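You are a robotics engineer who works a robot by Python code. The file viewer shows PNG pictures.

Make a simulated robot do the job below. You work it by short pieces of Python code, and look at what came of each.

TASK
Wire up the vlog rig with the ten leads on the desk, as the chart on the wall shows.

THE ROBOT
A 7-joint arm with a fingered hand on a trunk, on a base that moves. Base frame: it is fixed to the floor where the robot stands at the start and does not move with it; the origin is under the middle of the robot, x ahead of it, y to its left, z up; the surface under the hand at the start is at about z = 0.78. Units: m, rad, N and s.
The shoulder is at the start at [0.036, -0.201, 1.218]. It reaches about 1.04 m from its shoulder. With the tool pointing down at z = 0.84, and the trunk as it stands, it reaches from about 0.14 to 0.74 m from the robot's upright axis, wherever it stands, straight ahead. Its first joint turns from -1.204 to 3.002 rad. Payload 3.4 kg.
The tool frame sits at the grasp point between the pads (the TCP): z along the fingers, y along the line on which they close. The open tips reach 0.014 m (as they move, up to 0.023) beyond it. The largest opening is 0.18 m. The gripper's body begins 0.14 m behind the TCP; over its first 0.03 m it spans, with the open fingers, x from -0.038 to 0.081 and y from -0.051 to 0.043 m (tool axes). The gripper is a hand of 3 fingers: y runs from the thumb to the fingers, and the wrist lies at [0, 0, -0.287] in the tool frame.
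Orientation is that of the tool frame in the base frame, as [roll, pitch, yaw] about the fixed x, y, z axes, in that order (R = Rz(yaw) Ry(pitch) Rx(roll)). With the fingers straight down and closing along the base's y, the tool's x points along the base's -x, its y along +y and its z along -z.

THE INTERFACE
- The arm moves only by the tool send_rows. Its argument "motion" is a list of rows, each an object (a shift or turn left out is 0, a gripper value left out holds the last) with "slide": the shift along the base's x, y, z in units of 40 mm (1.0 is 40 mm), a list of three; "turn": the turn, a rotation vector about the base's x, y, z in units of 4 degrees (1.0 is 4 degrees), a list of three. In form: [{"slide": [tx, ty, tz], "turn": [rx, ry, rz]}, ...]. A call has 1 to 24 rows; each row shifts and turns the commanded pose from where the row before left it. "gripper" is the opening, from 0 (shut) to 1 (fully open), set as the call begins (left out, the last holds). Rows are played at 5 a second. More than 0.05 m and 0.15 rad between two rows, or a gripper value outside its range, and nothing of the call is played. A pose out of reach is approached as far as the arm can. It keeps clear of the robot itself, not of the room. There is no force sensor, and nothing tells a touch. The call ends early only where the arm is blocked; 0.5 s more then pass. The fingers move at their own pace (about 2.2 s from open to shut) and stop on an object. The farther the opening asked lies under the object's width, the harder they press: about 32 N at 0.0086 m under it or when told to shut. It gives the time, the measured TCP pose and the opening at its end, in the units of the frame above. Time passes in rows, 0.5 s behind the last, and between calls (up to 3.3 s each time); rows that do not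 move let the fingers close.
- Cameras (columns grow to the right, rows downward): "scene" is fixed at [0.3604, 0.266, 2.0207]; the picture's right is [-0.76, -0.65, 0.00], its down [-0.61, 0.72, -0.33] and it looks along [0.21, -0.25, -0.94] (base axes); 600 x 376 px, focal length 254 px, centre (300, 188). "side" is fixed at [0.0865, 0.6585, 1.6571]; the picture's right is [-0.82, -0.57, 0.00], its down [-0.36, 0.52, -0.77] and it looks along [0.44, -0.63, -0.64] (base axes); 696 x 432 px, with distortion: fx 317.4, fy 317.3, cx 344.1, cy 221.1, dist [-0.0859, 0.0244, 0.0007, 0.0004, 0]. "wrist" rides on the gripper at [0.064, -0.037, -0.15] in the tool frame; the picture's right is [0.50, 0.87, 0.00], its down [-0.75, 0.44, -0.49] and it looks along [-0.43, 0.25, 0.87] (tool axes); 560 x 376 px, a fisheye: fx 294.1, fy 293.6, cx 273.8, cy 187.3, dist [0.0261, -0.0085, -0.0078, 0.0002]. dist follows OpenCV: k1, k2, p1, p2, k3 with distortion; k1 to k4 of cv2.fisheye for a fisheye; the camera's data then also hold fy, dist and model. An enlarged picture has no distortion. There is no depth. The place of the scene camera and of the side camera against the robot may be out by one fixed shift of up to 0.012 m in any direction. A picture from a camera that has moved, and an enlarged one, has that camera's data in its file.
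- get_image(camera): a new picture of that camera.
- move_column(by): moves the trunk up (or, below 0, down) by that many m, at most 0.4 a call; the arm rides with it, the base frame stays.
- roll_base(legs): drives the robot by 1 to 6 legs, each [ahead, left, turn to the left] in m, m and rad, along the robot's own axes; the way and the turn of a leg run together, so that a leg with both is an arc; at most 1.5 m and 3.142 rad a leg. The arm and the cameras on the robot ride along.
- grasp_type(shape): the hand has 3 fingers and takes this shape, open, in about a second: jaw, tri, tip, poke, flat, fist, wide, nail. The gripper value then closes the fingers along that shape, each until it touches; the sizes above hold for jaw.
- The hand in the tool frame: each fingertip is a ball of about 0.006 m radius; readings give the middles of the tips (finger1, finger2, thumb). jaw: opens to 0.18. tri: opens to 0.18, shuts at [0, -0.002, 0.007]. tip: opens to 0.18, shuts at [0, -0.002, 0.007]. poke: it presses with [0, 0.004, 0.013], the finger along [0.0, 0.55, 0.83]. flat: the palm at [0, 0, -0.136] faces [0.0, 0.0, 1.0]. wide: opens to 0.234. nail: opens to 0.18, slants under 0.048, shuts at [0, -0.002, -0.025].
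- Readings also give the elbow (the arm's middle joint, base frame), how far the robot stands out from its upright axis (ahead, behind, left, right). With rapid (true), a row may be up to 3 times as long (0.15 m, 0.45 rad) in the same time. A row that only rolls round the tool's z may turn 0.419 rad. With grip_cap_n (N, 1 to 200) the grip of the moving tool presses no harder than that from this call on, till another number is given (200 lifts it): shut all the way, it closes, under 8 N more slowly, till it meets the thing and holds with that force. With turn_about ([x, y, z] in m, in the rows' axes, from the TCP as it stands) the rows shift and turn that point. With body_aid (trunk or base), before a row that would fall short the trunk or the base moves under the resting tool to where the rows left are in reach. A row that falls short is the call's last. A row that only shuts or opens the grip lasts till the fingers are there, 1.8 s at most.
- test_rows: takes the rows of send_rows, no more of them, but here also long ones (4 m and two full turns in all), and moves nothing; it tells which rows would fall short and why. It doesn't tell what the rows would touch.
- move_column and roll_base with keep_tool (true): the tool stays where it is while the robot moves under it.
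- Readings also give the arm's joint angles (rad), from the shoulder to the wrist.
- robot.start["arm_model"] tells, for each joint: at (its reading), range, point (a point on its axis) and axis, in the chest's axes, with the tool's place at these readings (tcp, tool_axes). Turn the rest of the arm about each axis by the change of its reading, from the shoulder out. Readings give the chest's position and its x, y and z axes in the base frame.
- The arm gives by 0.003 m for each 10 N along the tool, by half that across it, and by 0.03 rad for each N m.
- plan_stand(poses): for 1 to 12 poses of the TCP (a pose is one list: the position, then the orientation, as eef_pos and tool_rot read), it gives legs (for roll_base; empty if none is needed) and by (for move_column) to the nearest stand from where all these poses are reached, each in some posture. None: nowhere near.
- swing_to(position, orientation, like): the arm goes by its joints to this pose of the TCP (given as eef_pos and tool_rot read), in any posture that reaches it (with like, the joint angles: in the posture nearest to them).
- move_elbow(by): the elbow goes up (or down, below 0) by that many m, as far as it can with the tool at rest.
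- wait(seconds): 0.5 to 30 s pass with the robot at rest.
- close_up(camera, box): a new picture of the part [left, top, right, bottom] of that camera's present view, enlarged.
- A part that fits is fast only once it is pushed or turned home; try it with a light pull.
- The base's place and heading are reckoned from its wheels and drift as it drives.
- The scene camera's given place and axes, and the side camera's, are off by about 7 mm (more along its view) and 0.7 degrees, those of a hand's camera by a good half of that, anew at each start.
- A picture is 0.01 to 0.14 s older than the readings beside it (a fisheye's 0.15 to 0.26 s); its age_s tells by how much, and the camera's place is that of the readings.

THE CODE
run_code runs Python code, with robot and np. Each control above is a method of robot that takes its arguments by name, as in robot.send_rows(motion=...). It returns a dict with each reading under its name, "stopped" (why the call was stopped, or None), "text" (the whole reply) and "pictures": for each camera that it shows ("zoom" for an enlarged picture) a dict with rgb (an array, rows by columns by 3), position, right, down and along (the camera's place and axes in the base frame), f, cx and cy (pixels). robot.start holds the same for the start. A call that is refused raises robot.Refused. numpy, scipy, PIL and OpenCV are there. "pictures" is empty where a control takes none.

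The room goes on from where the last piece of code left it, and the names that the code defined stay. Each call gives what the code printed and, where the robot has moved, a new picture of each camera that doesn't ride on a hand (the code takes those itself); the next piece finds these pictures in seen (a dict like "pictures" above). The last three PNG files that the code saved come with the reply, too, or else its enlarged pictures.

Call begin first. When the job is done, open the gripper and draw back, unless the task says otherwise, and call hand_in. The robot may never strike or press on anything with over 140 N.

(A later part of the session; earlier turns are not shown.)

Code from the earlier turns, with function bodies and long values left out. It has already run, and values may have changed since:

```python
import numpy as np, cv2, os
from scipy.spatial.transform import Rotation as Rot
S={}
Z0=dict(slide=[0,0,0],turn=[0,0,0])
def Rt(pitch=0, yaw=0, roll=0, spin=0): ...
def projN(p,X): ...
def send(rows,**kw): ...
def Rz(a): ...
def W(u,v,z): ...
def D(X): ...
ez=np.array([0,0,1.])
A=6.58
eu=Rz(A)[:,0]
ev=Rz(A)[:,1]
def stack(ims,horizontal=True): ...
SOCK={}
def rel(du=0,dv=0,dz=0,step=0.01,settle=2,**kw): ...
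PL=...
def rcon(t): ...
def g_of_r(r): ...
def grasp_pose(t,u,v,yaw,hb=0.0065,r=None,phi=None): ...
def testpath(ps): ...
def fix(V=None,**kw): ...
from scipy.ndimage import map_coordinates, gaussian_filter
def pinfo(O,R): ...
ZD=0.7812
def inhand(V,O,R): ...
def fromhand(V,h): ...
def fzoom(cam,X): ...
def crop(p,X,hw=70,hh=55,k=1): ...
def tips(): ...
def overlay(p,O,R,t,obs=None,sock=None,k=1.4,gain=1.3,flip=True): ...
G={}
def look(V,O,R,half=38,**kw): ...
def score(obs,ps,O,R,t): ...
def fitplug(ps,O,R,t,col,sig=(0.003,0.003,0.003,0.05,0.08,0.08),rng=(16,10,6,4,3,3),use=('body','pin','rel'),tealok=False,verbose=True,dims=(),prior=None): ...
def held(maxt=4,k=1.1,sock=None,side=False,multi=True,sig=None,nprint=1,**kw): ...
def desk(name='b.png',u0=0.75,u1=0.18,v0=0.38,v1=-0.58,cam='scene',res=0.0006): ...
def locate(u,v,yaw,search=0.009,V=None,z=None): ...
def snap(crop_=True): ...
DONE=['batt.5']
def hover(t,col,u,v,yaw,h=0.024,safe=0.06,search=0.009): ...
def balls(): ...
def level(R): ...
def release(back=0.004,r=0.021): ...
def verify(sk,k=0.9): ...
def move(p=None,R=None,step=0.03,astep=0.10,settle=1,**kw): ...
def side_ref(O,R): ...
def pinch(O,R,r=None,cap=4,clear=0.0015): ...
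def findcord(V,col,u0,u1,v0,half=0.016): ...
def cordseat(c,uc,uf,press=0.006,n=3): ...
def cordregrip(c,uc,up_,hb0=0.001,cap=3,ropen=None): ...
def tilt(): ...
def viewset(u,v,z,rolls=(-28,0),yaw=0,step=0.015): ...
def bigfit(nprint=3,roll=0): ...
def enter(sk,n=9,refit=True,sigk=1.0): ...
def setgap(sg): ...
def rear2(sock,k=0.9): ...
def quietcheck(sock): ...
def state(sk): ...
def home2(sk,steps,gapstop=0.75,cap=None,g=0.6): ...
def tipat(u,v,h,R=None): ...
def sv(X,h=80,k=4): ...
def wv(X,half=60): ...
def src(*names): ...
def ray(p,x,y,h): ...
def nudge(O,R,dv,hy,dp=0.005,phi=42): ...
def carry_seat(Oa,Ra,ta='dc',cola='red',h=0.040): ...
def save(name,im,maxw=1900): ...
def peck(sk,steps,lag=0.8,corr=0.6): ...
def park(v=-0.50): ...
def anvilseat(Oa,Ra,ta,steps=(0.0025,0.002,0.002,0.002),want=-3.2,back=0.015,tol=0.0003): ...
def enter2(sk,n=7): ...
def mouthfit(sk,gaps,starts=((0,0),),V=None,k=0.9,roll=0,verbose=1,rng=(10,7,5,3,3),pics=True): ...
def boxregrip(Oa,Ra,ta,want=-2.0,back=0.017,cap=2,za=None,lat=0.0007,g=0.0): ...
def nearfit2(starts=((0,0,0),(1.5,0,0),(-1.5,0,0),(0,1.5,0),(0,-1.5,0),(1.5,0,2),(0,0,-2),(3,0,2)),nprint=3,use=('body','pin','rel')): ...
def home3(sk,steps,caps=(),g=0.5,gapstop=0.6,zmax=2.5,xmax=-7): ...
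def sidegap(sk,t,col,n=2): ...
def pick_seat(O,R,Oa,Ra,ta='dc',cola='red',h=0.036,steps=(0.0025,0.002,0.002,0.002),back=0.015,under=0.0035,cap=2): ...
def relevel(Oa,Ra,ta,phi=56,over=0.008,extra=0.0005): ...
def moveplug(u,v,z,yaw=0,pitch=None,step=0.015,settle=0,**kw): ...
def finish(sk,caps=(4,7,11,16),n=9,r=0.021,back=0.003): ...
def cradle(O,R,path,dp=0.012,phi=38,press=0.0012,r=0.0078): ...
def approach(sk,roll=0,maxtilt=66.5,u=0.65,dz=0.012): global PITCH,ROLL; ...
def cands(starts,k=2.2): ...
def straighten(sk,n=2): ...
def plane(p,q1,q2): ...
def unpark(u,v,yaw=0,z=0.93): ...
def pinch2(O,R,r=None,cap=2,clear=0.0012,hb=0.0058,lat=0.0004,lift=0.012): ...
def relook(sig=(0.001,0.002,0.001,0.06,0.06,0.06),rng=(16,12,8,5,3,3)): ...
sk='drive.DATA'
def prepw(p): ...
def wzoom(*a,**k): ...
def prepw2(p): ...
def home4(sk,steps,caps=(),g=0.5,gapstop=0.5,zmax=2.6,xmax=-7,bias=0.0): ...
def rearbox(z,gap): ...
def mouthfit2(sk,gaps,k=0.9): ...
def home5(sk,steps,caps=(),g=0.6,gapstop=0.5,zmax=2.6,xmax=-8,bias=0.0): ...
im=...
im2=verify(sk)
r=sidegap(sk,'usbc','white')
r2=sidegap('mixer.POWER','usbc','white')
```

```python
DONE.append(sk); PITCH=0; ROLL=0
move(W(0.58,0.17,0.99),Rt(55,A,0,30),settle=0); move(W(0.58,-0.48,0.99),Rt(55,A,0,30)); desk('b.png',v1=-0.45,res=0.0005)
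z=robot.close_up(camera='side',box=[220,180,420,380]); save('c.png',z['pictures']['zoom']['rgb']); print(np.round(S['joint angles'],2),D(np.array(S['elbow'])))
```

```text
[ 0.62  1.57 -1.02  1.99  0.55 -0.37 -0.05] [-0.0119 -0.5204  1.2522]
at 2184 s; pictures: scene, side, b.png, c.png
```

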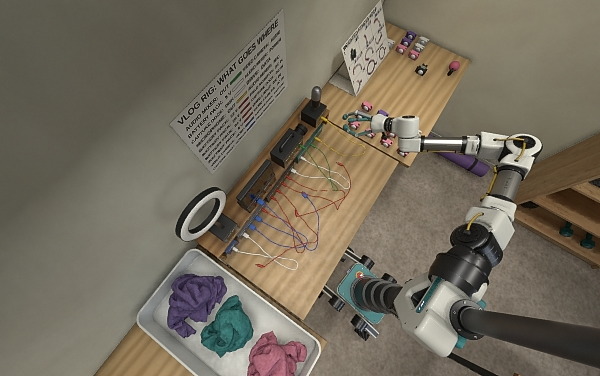

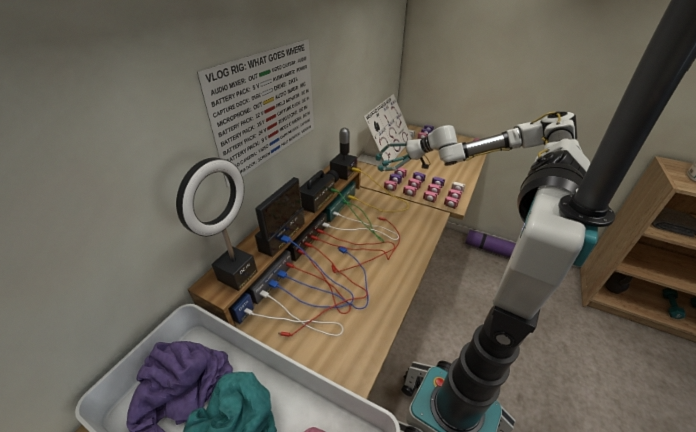

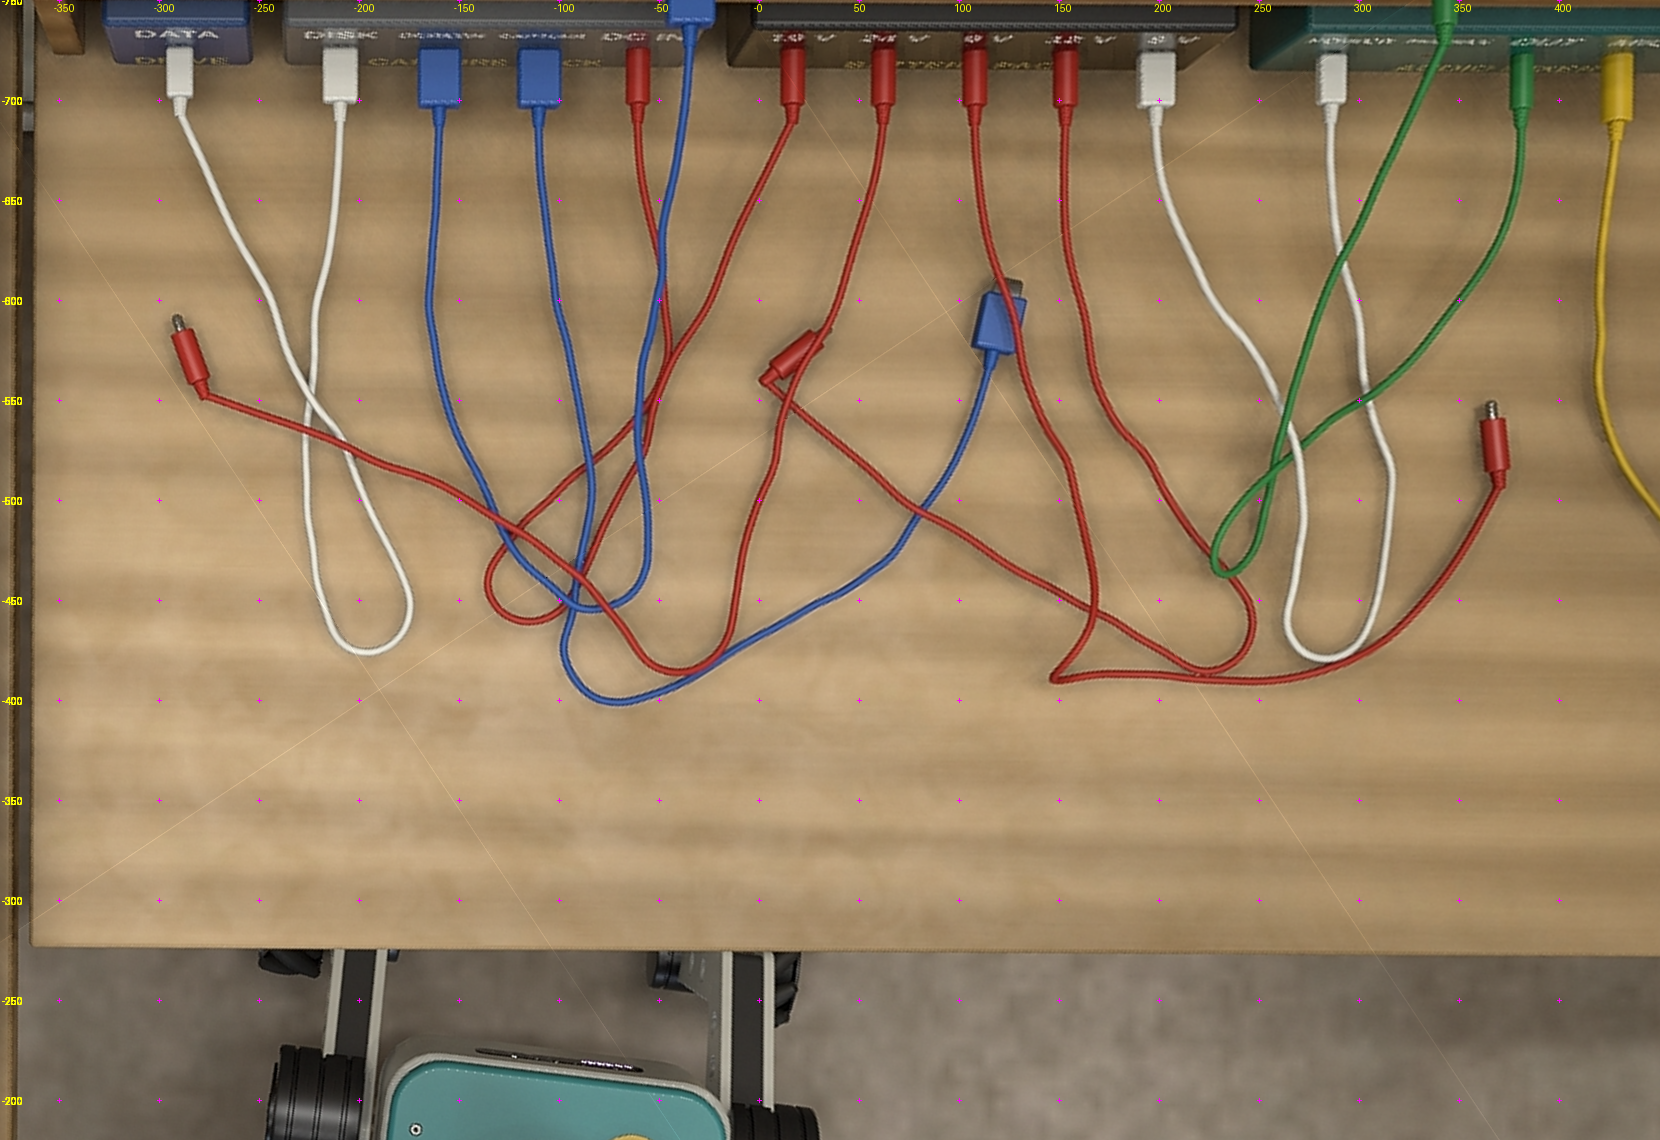

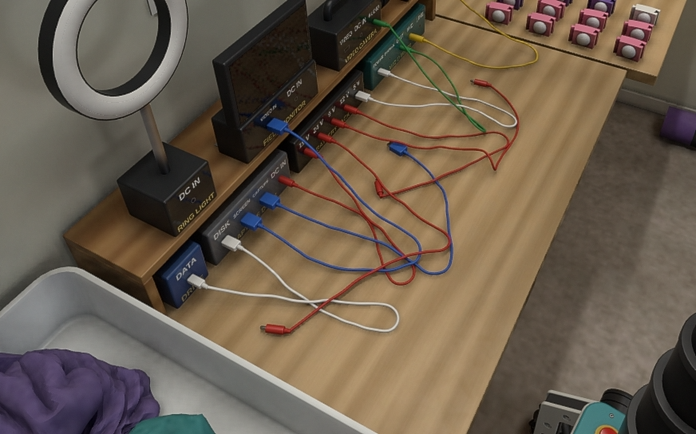

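```python
sk='ring.DC'; PL['cord']=dict(h=0.004,kind='cyl')
unpark(0.56,0.23,0,z=0.90)
send([Z0],gripper=g_of_r(0.018),grip_cap_n=5)
pg,Rg=grasp_pose('dc',0.505,0.223,3,hb=0.035); print(testpath([(pg,Rg),(pg-ez*0.03,Rg)])[:100]); move(pg,Rg,step=0.012,settle=3); V=fix()
cs,im=findcord(V,'white',0.470,0.505,0.222); save('a.png',im)
r=hover('dc','red',0.571,0.281,20,safe=0.04); O,R=r[0],r[1]; save('b.png',r[2])
```

```text
every row is in reach
fingertips at the last pose, as now bent (base frame): [[0.452, 0.29, 0.783], 
 cord v 218.34 yaw 3.3 n 36 u 470..505 rms 0.29
 cord not found
 coarse [568.9 280.6  20.2] -0.87
 fit 0body:120/122 0rel:39/40 sd [0.48 0.18 0.15 0.01 0.17 0.1 ]
O [570.4 281.2 786.6] yaw 20.2 pitch(up) 0.3 roll -0.0
at 2197 s; pictures: scene, side, a.png, b.png
```

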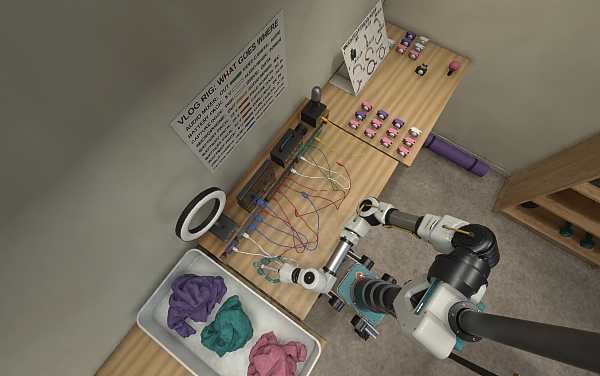

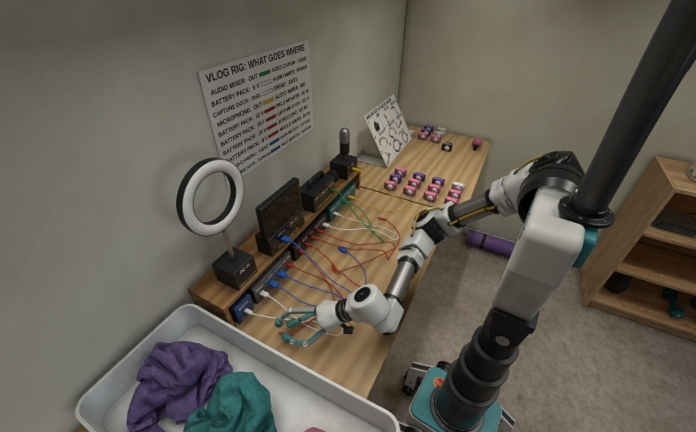

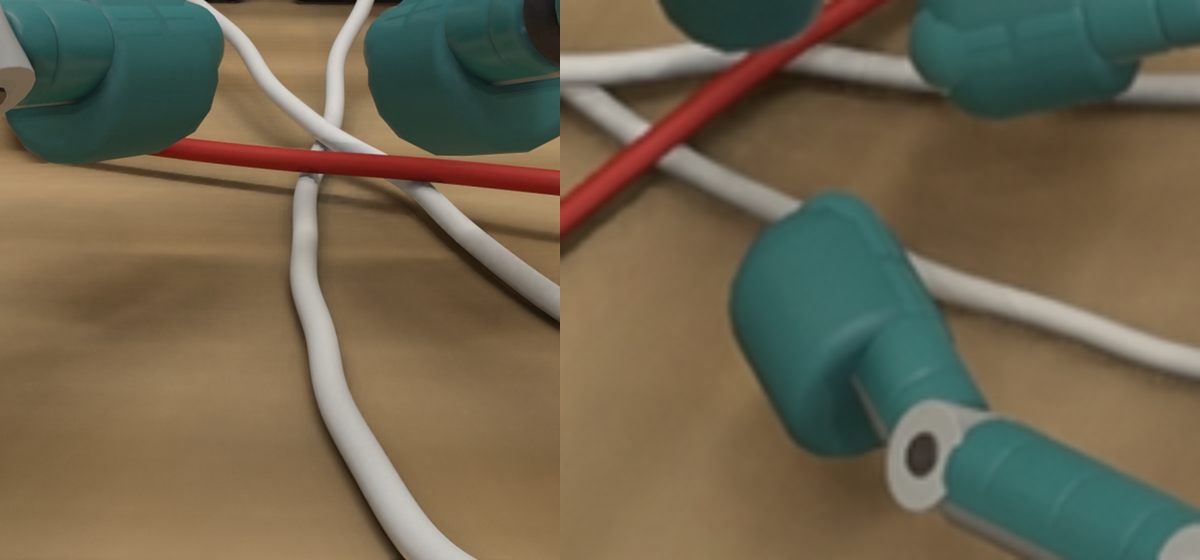

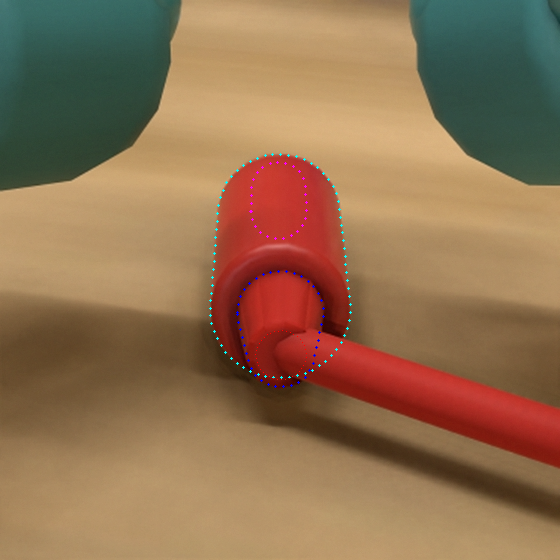

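```python
cW=cs[0]
a=pinch(O,level(R),cap=2,r=rcon('dc')-0.0032); save('a.png',a)
```

```text
servo [-1.01  0.86  0.46] [0.21 0.14 0.21] 45
 servo [ 0.35 -0.36 -0.41] [-0.1  -0.03  0.21] 45
 servo [ 0.61 -0.02  1.27] [-0.07 -0.04 -0.3 ] 48
 servo [-0.37 -0.22 -0.75] [0.01 0.03 0.21] 47
 down (array([-0.01, -0.71, -0.26]), array([ 0.07,  0.04, -0.26])) [14.4 15.5 14.3]
 fit 0body:118/118 0rel:43/44 sd [0.46 0.17 0.08 0.01 0.14 0.1 ]
O [570.2 280.7 786.4] yaw 20.3 pitch(up) 0.2 roll -0.0
 fit 0body:55/55 0rel:40/45 sd [0.6  0.22 0.11 0.01 0.15 0.14]
balls in plug frame [[-19.3, 11.0, 1.7], [-8.3, 0.5, 15.2], [-18.4, -9.0, 1.4]]
[12.1 11.2 11.1] [-0.14 -0.49 -0.57]
2211.4 sc 217 O [572.2 279.5 800.4] yaw 19.6 pitch(up) -0.6 roll -0.1 [12.1 11.2 11.9] n 47
balls in plug frame [[-20.6, 11.4, 2.1], [-9.3, 1.2, 15.5], [-20.2, -9.0, 1.5]]
at 2211 s; pictures: scene, side, a.png
```

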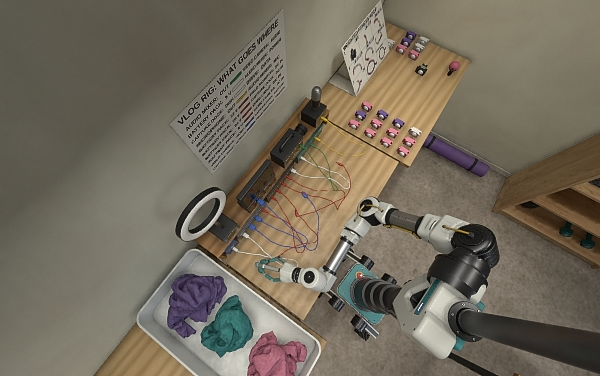

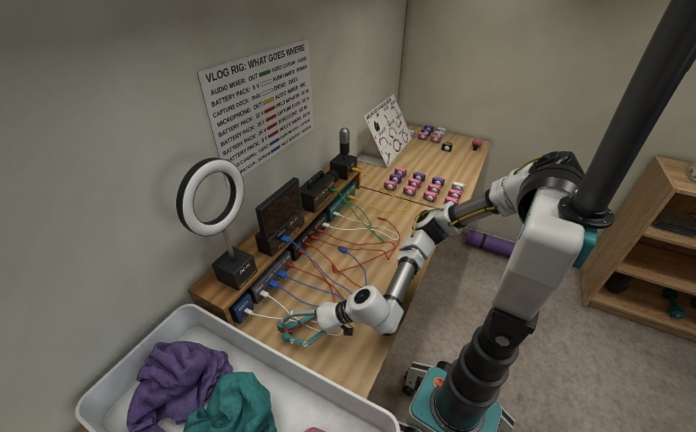

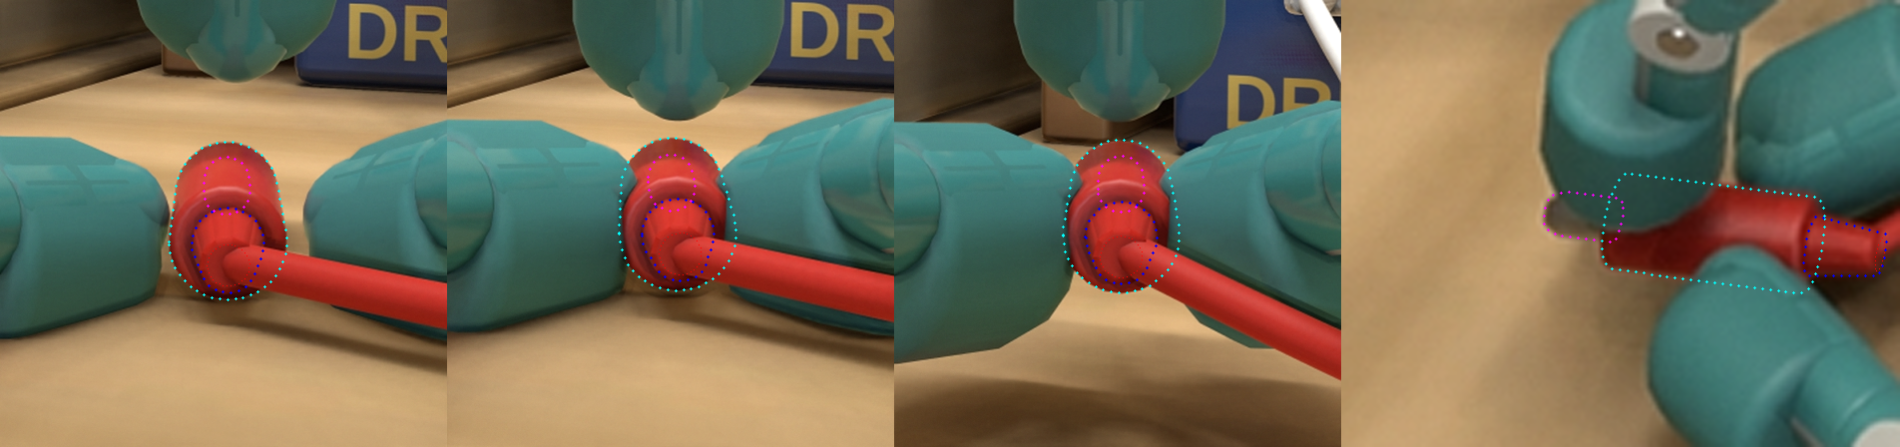

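```python
ims=[]
for u,v,yw in ((0.555,0.268,19),(0.535,0.248,17),(0.512,0.2235,13)):
    moveplug(u,v,ZD+0.028,yw,step=0.006,settle=1); ims.append(snap())
send([Z0]*2); c=held(side=True,k=0.8); balls()
cs,im=findcord(G['V'],'white',0.474,0.506,0.219); save('a.png',stack(ims)); save('b.png',stack([c,cv2.resize(im,None,fx=0.8,fy=0.8)]))
```

```text
2212.7 sides [12.1 10.6] top 11.2 z [6.6 8.3 7.5] 0.0089
2214.3 sides [11.8 11.3] top 11.2 z [6.9 8.3 8. ] 0.007
2216.3 sides [10.3 11.9] top 11.2 z [5.9 8.3 7.4] 0.0111
2216.9 sc 197 O [513.2 224.7 807.4] yaw 11.3 pitch(up) -5.1 roll -0.2 [11.8 11.2 11.4] n 37
balls in plug frame [[-21.2, 11.4, 2.5], [-11.2, 1.8, 16.9], [-20.4, -8.6, 2.7]]
 cord v 218.44 yaw 2.7 n 33 u 474..506 rms 0.16
 cord not found
at 2217 s; pictures: scene, side, a.png, b.png
```

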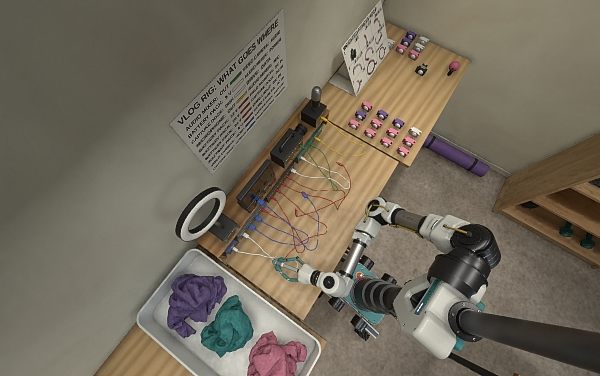

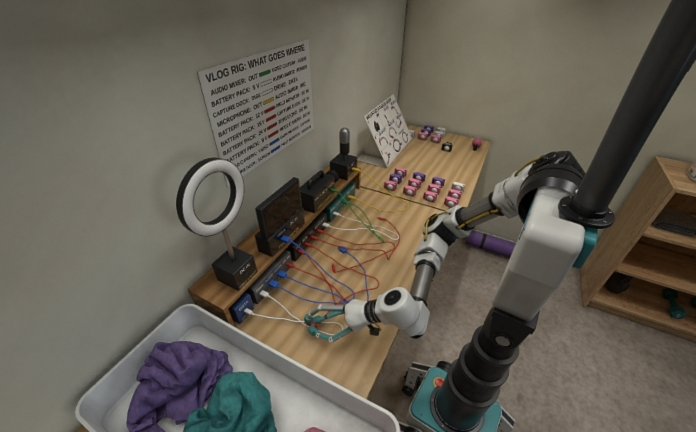

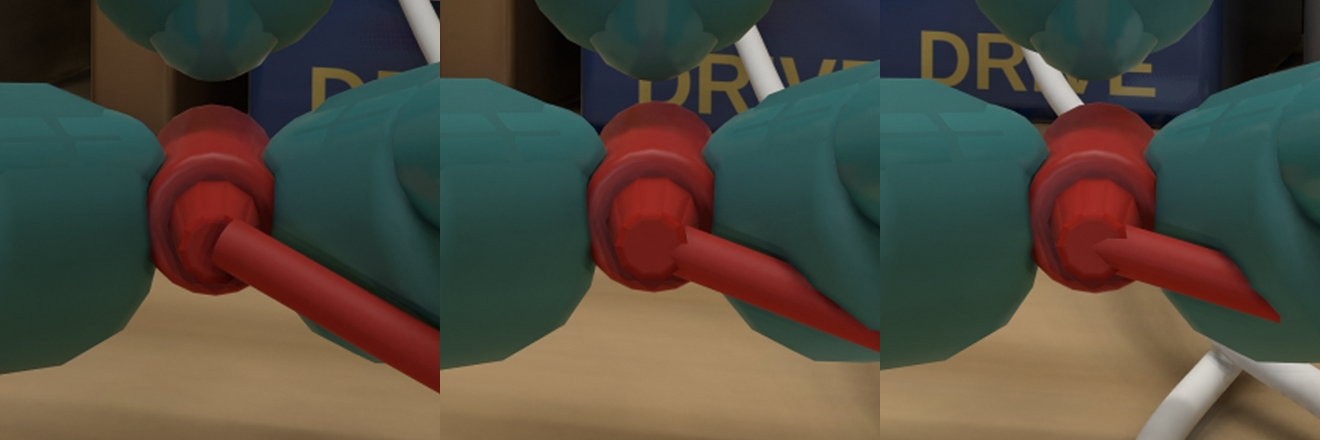

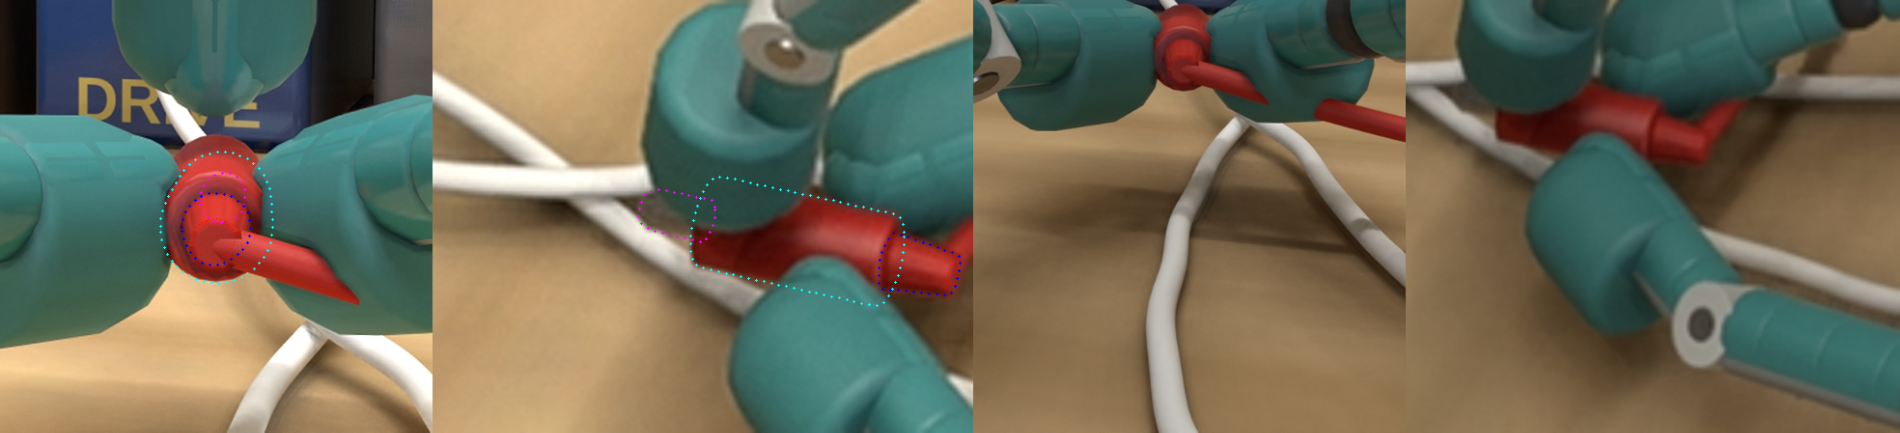

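```python
V=G['V']; O,R=G['O'],G['R']; P_=O-R[:,0]*0.026; R_=Rz(A+13)@Rot.from_euler('y',0.8,degrees=True).as_matrix()
O1,R1,z=look(V,P_+R_[:,0]*0.026,R_,sig=(0.001,0.001,0.001,0.002,0.03,0.03),rng=(8,5,3,3)); print(pinfo(O1,R1)); G['H']=inhand(V,O1,R1); G['O'],G['R']=O1,R1; balls(); save('b.png',overlay(z,O1,R1,'dc',k=1,gain=1.4))
c0=cs[0]; uc=0.490; Cc=W(0.493,c0[1]+c0[0]*(0.493-uc),0.7826); Rf=Rz(A+9)
PITCH=0; ROLL=0
c=anvilseat(Cc+Rf[:,0]*0.001,Rf,'cord',steps=(0.002,0.002,0.0015,0.0015),want=-2.8,back=0.001); save('a.png',c)
```

```text
fit 0body:50/51 0rel:40/45 sd [0.73 0.17 0.12 0.01 0.16 0.15]
O [512.9 225.5 809.7] yaw 13.1 pitch(up) -0.3 roll 0.0
balls in plug frame [[-20.4, 11.2, 2.0], [-9.6, 1.3, 15.5], [-20.2, -8.8, 2.2]]
  off anvil -0.95  h 1.03
  off anvil -0.62  h 1.06
  off anvil 0.46  h 1.03
  off anvil 0.53  h 1.11
2222.0 sides [12.  10.2] top 11.2 z [7.8 8.3 6.9] 0.0085
  hand sank 1.98 off anvil -0.20 pads at 0.7
2223.8 sides [11.3 10.7] top 11.2 z [7.  8.3 6.8] 0.0104
  hand sank 3.58 off anvil -0.23 pads at -0.9
2225.1 sides [10.4 11.4] top 11.2 z [7.5 8.3 8.5] 0.0082
  hand sank 4.24 off anvil -0.28 pads at -1.2
2226.4 sides [10.4 11.3] top 11.2 z [7.5 8.3 7. ] 0.0103
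  hand sank 4.70 off anvil -0.44 pads at -1.5
2227.2 sides [10.4 10. ] top 11.2 z [7.5 8.3 8.1] 0.0088
at 2229 s; pictures: scene, side, b.png, a.png
```

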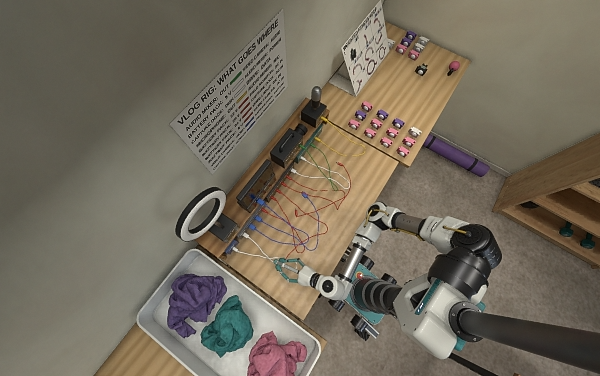

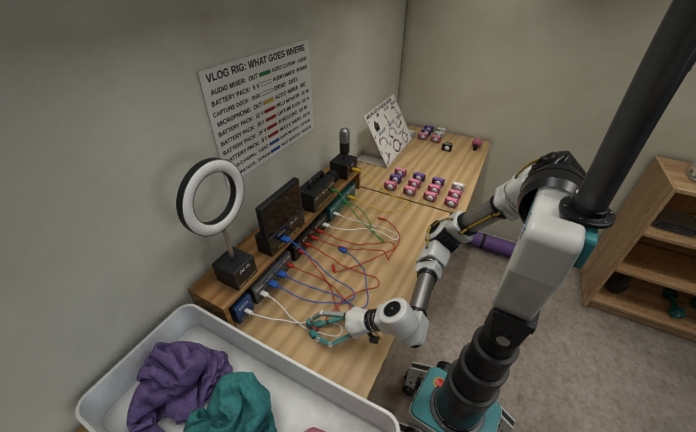

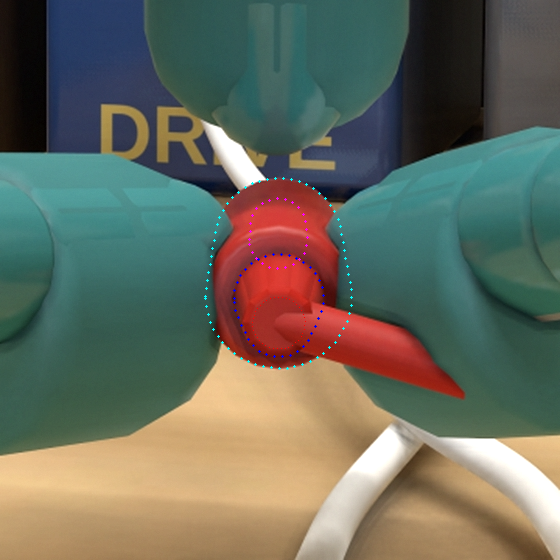

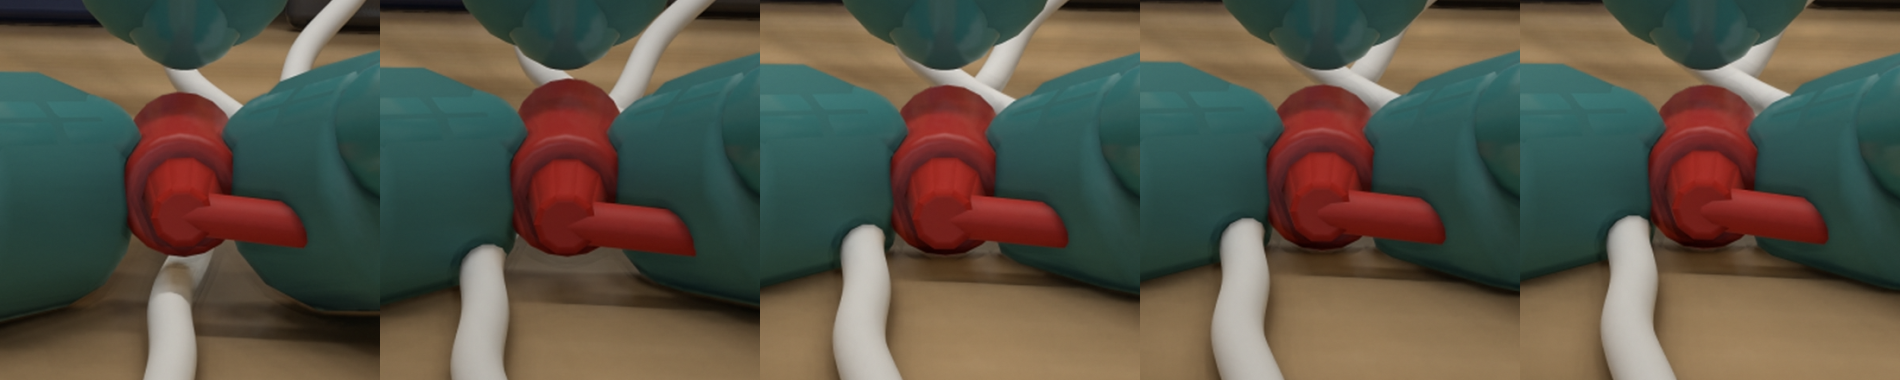

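```python
rel(dz=0.006,step=0.0015,settle=0); rel(dz=0.018,step=0.004,settle=3)
V=fix(maxt=4); ft=np.array(S['fingertips']); Pm=ft[[0,2]].mean(0); Rh=Rz(A+9)
# start from a level plug between the pads
G['H']=(Pm+V['tR'].T@(Rh[:,0]*0.020-ez*0.0015),V['tR'].T@Rh) if np.linalg.norm(Pm)<0.1 else G['H']
O,R=fromhand(V,G['H']); O1,R1,z=look(V,O,R,sig=(0.001,0.002,0.002,0.002,0.04,0.04),rng=(14,10,8,5,3,3)); print(pinfo(O1,R1)); G['H']=inhand(V,O1,R1); G['O'],G['R'],G['V']=O1,R1,V; balls(); a=overlay(z,O1,R1,'dc',k=0.8,gain=1.4)
cs,im=findcord(V,'white',0.478,0.512,0.222); save('a.png',stack([a,cv2.resize(im,None,fx=0.8,fy=0.8)])); print(tips())
```

```text
fit 0body:43/44 0rel:33/36 sd [0.8  0.13 0.13 0.01 0.17 0.17]
O [511.9 220.9 807.5] yaw 8.1 pitch(up) -1.2 roll -0.0
balls in plug frame [[-19.7, 10.3, 3.0], [-9.9, 1.4, 15.7], [-20.3, -8.8, 1.6]]
 cord v 226.22 yaw 4.4 n 35 u 478..512 rms 0.08
 cord not found
[10.4 11.2 11.7]
at 2236 s; pictures: scene, side, a.png
```

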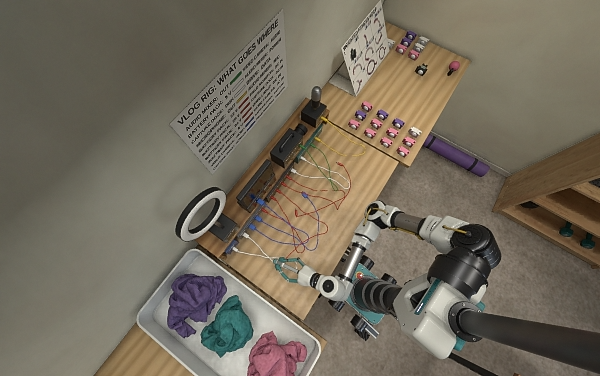

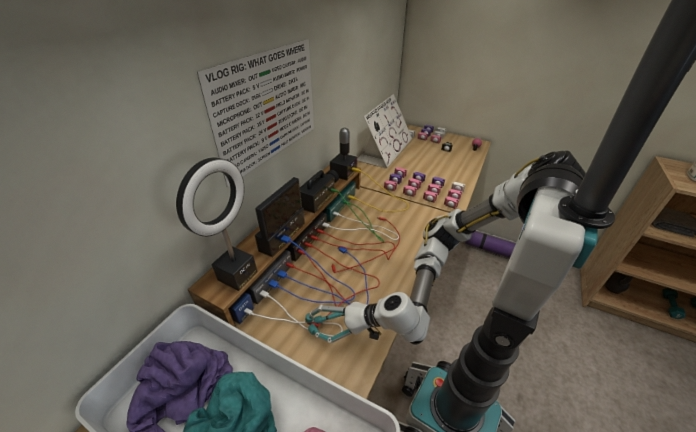

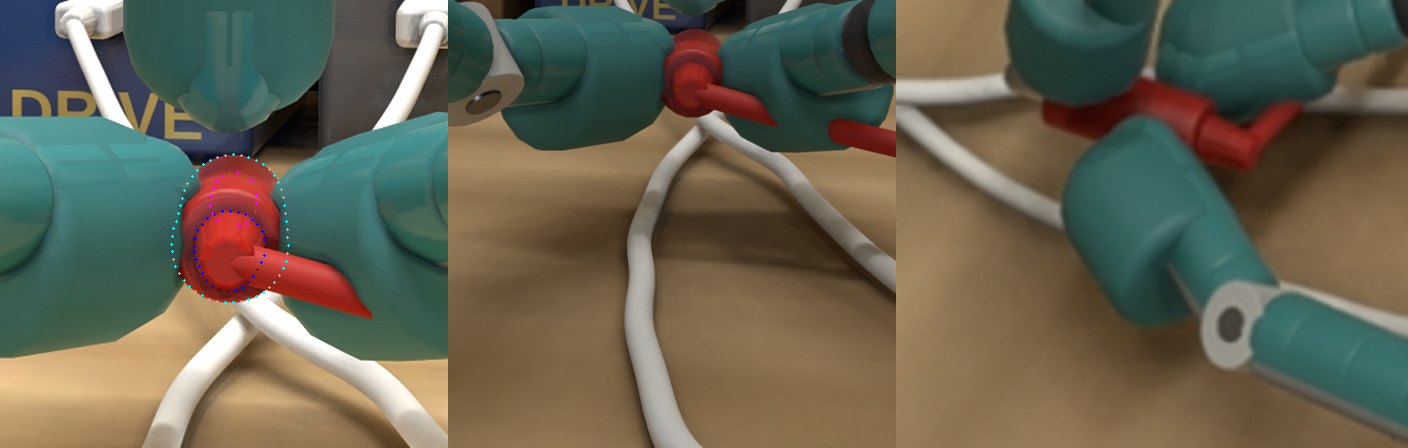

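```python
c0=cs[0]; uc=0.495; Cc=W(0.495,c0[1],0.7826); Rf=Rz(A+38); Od=D(Cc+Rf[:,0]*0.0185)
moveplug(Od[0],Od[1],ZD+0.026,38,step=0.005,settle=3)
V=fix(maxt=4); O,R=fromhand(V,G['H']); O1,R1,z=look(V,O,R,sig=(0.001,0.002,0.002,0.002,0.04,0.04),rng=(14,10,8,5,3,3)); print(pinfo(O1,R1)); G['H']=inhand(V,O1,R1); G['O'],G['R'],G['V']=O1,R1,V; balls(); a=overlay(z,O1,R1,'dc',k=0.8,gain=1.4)
cs,im=findcord(V,'white',0.483,0.507,0.226); save('b.png',stack([a,cv2.resize(im,None,fx=0.8,fy=0.8)]))
if cs[0] is not None and abs(cs[0][1]-c0[1])<0.003: Cc=W(0.495,cs[0][1],0.7826)
c=anvilseat(Cc,Rf,'cord',steps=(0.002,0.002,0.0015,0.0015),want=-2.8,back=0.0015); save('a.png',c)
```

```text
fit 0body:33/35 0rel:37/39 sd [0.8  0.63 0.14 0.01 0.16 0.19]
O [509.3 236.1 804.8] yaw 36.4 pitch(up) -1.4 roll -0.2
balls in plug frame [[-19.5, 9.6, 4.2], [-9.9, 2.1, 16.8], [-19.8, -8.4, 2.5]]
 cord v 224.86 yaw 4.4 n 21 u 483..507 rms 0.10
 cord not found
  off anvil -1.12  h 2.05
  off anvil 0.71  h 2.36
  off anvil -0.25  h 2.72
2243.9 sides [10.2  9.8] top 11.2 z [6.5 8.3 7.4] 0.0089
  hand sank 2.10 off anvil -0.94 pads at 1.8
2246.5 sides [10.8 11.1] top 11.2 z [6.9 8.3 8.2] 0.0087
  hand sank 4.19 off anvil -0.36 pads at 0.6
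2247.8 sides [10.6 11.2] top 7.1 z [5.8 6.2 6.5] 0.0123
  hand sank 5.21 off anvil -0.43 pads at 0.1
2248.7 sides [10.5 11.6] top 7.1 z [5.8 6.2 6.7] 0.0116
  hand sank 5.74 off anvil -0.87 pads at -1.2
2249.7 sides [10.3 10.5] top 7.1 z [7.4 6.2 7.4] 0.0104
at 2250 s; pictures: scene, side, b.png, a.png
```

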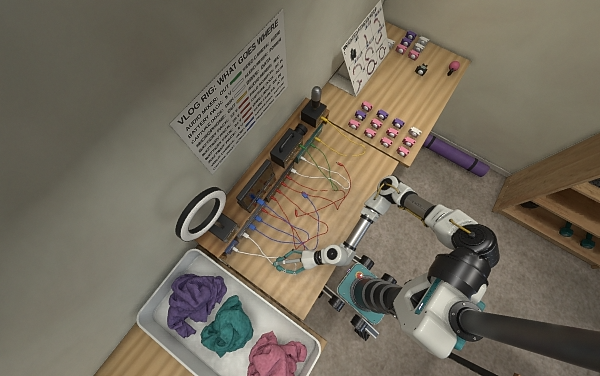

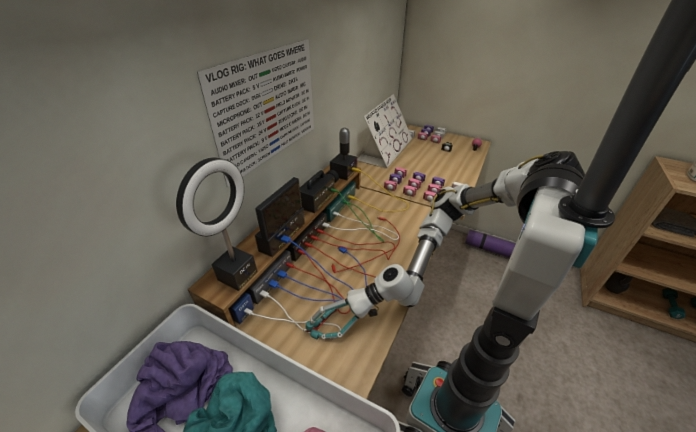

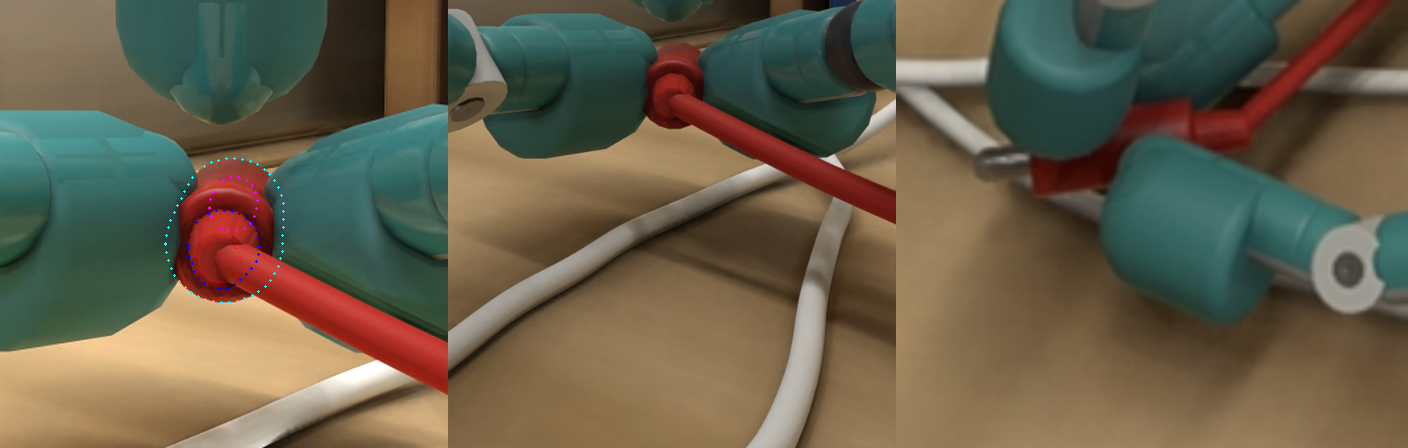

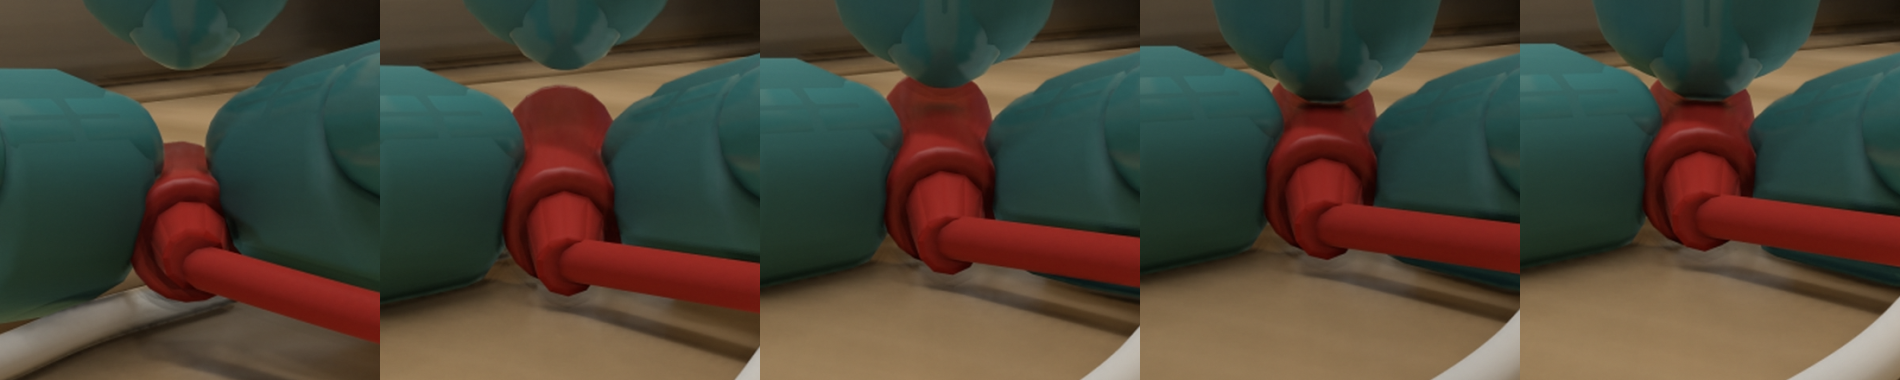

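```python
V=fix(maxt=4); O,R=fromhand(V,G['H']); z=wzoom(V,O-R[:,0]*0.018,33); zs=crop(fzoom('side',O),O-R[:,0]*0.012,70,56); res=[]
for dp_ in (0,4,8,12):
  for dz in (0,-0.002,-0.004):
    R_=R@Rot.from_euler('y',-dp_,degrees=True).as_matrix(); P_=O-R[:,0]*0.02+ez*dz
    try: O1,R1,obs=fitplug([z,zs],P_+R_[:,0]*0.02,R_,'dc','red',sig=(0.002,0.002,0.003,0.002,0.1,0.08),rng=(12,8,5,3,3),verbose=False); res.append((score(obs,[z,zs],O1,R1,'dc'),O1,R1))
    except Exception: pass
res.sort(key=lambda a:-a[0])
for s,o,r in res[:4]: print(int(s),pinfo(o,r))
_,O1,R1=res[0]; G['H']=inhand(V,O1,R1); G['O'],G['R'],G['V']=O1,R1,V; balls(); print((D(V['tp']+np.array(S['fingertips'])@V['tR'].T)*1000).round(1))
save('a.png',stack([overlay(z,O1,R1,'dc',k=1.2,gain=1.4),overlay(zs,O1,R1,'dc',k=6,flip=False)]))
```

```text
255 O [508.5 237.  789.9] yaw 41.2 pitch(up) 9.4 roll -0.6
242 O [509.9 235.7 787.3] yaw 37.1 pitch(up) 3.6 roll -0.0
242 O [509.8 235.8 787.5] yaw 37.3 pitch(up) 4.0 roll -0.0
236 O [509.8 235.7 787.4] yaw 37.3 pitch(up) 3.7 roll -0.1
balls in plug frame [[-18.0, 10.2, 3.0], [-12.4, -0.2, 11.4], [-19.9, -8.4, 1.0]]
[[508.9 317.6 876.2]
 [413.  248.4 703.5]
 [470.9 273.3 787.7]]
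at 2250 s; pictures: a.png
```

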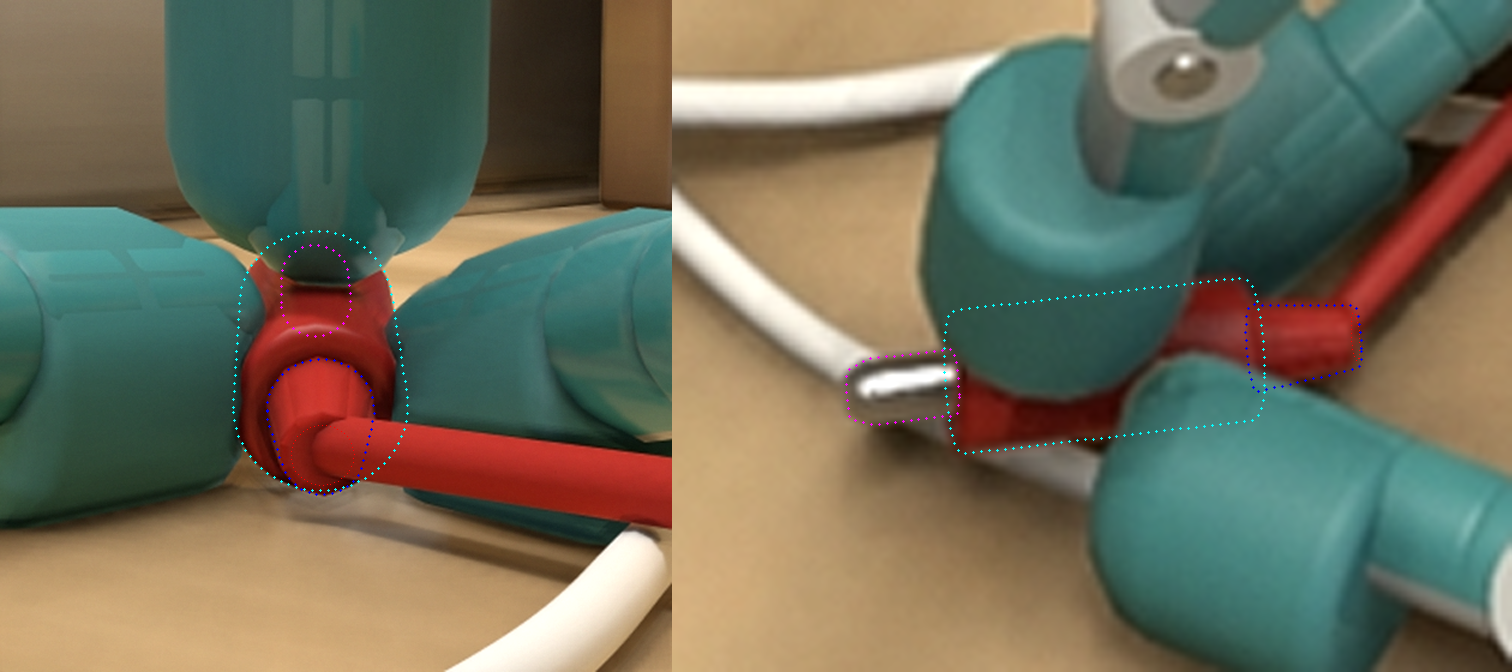

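```python
rel(dz=0.0015,step=0.001,settle=1); send([Z0]*2,gripper=g_of_r(rcon('dc')+0.002),grip_cap_n=3); rel(dz=0.024,step=0.006,settle=3)
r=locate(0.509,0.237,39,search=0.006); O,R=r[0],r[1]
cs,im=findcord(fix(),'white',0.470,0.505,0.235,half=0.02); save('a.png',stack([r[2],im]))
```

```text
coarse [513.5 216.5   6. ] -0.86
 fit 0body:120/122 0pin:8/13 0rel:3/8 sd [0.41 0.26 0.13 0.01 0.15 0.25]
O [514.4 217.1 786.7] yaw 6.2 pitch(up) -0.4 roll 0.0
 cord v 231.19 yaw 8.3 n 15 u 470..503 rms 0.21
 cord not found
at 2254 s; pictures: scene, side, a.png
```

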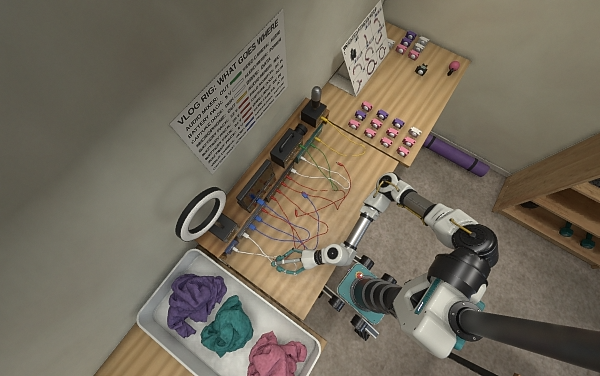

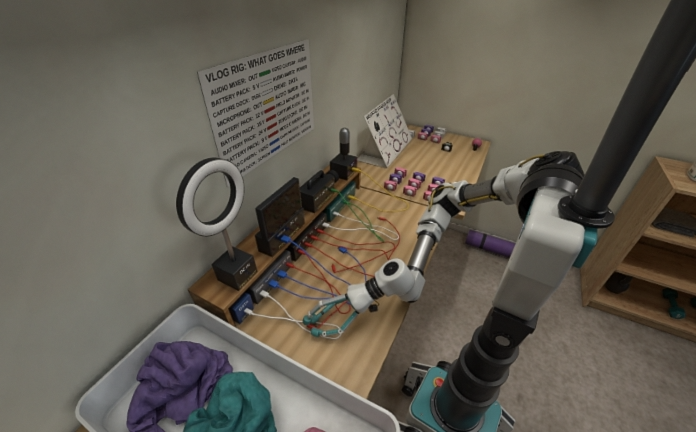

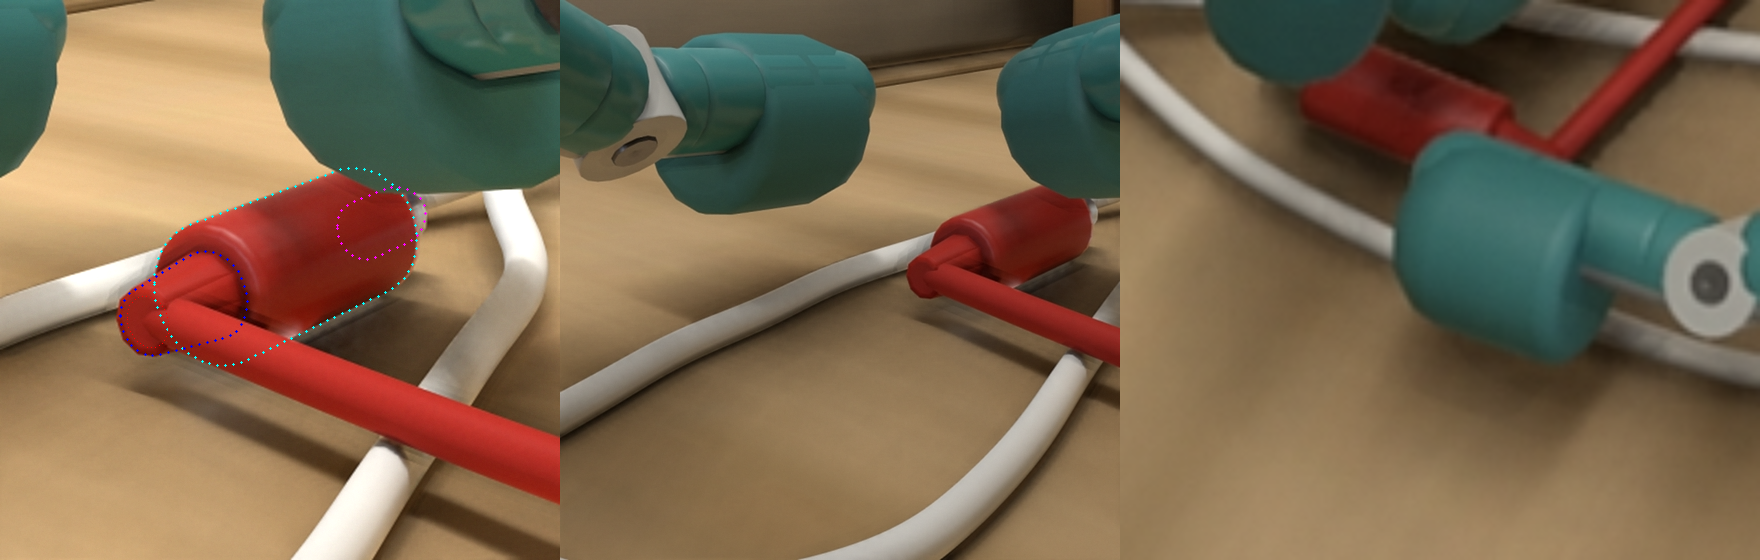

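```python
R1L=(O.copy(),R.copy())
rel(dz=0.05,step=0.012,settle=0); move(W(0.55,0.24,0.95),Rt(55,A,0,30),settle=0); move(W(0.58,0.24,0.99),Rt(55,A,0,30),settle=0); move(W(0.58,-0.48,0.99),Rt(55,A,0,30)); desk('b.png',v1=-0.45,res=0.0005)
z=robot.close_up(camera='side',box=[170,140,330,330]); save('c.png',z['pictures']['zoom']['rgb']); z=robot.close_up(camera='side',box=[290,200,420,330]); save('d.png',z['pictures']['zoom']['rgb'])
```

```text
at 2265 s; pictures: scene, side, b.png, c.png, d.png
```

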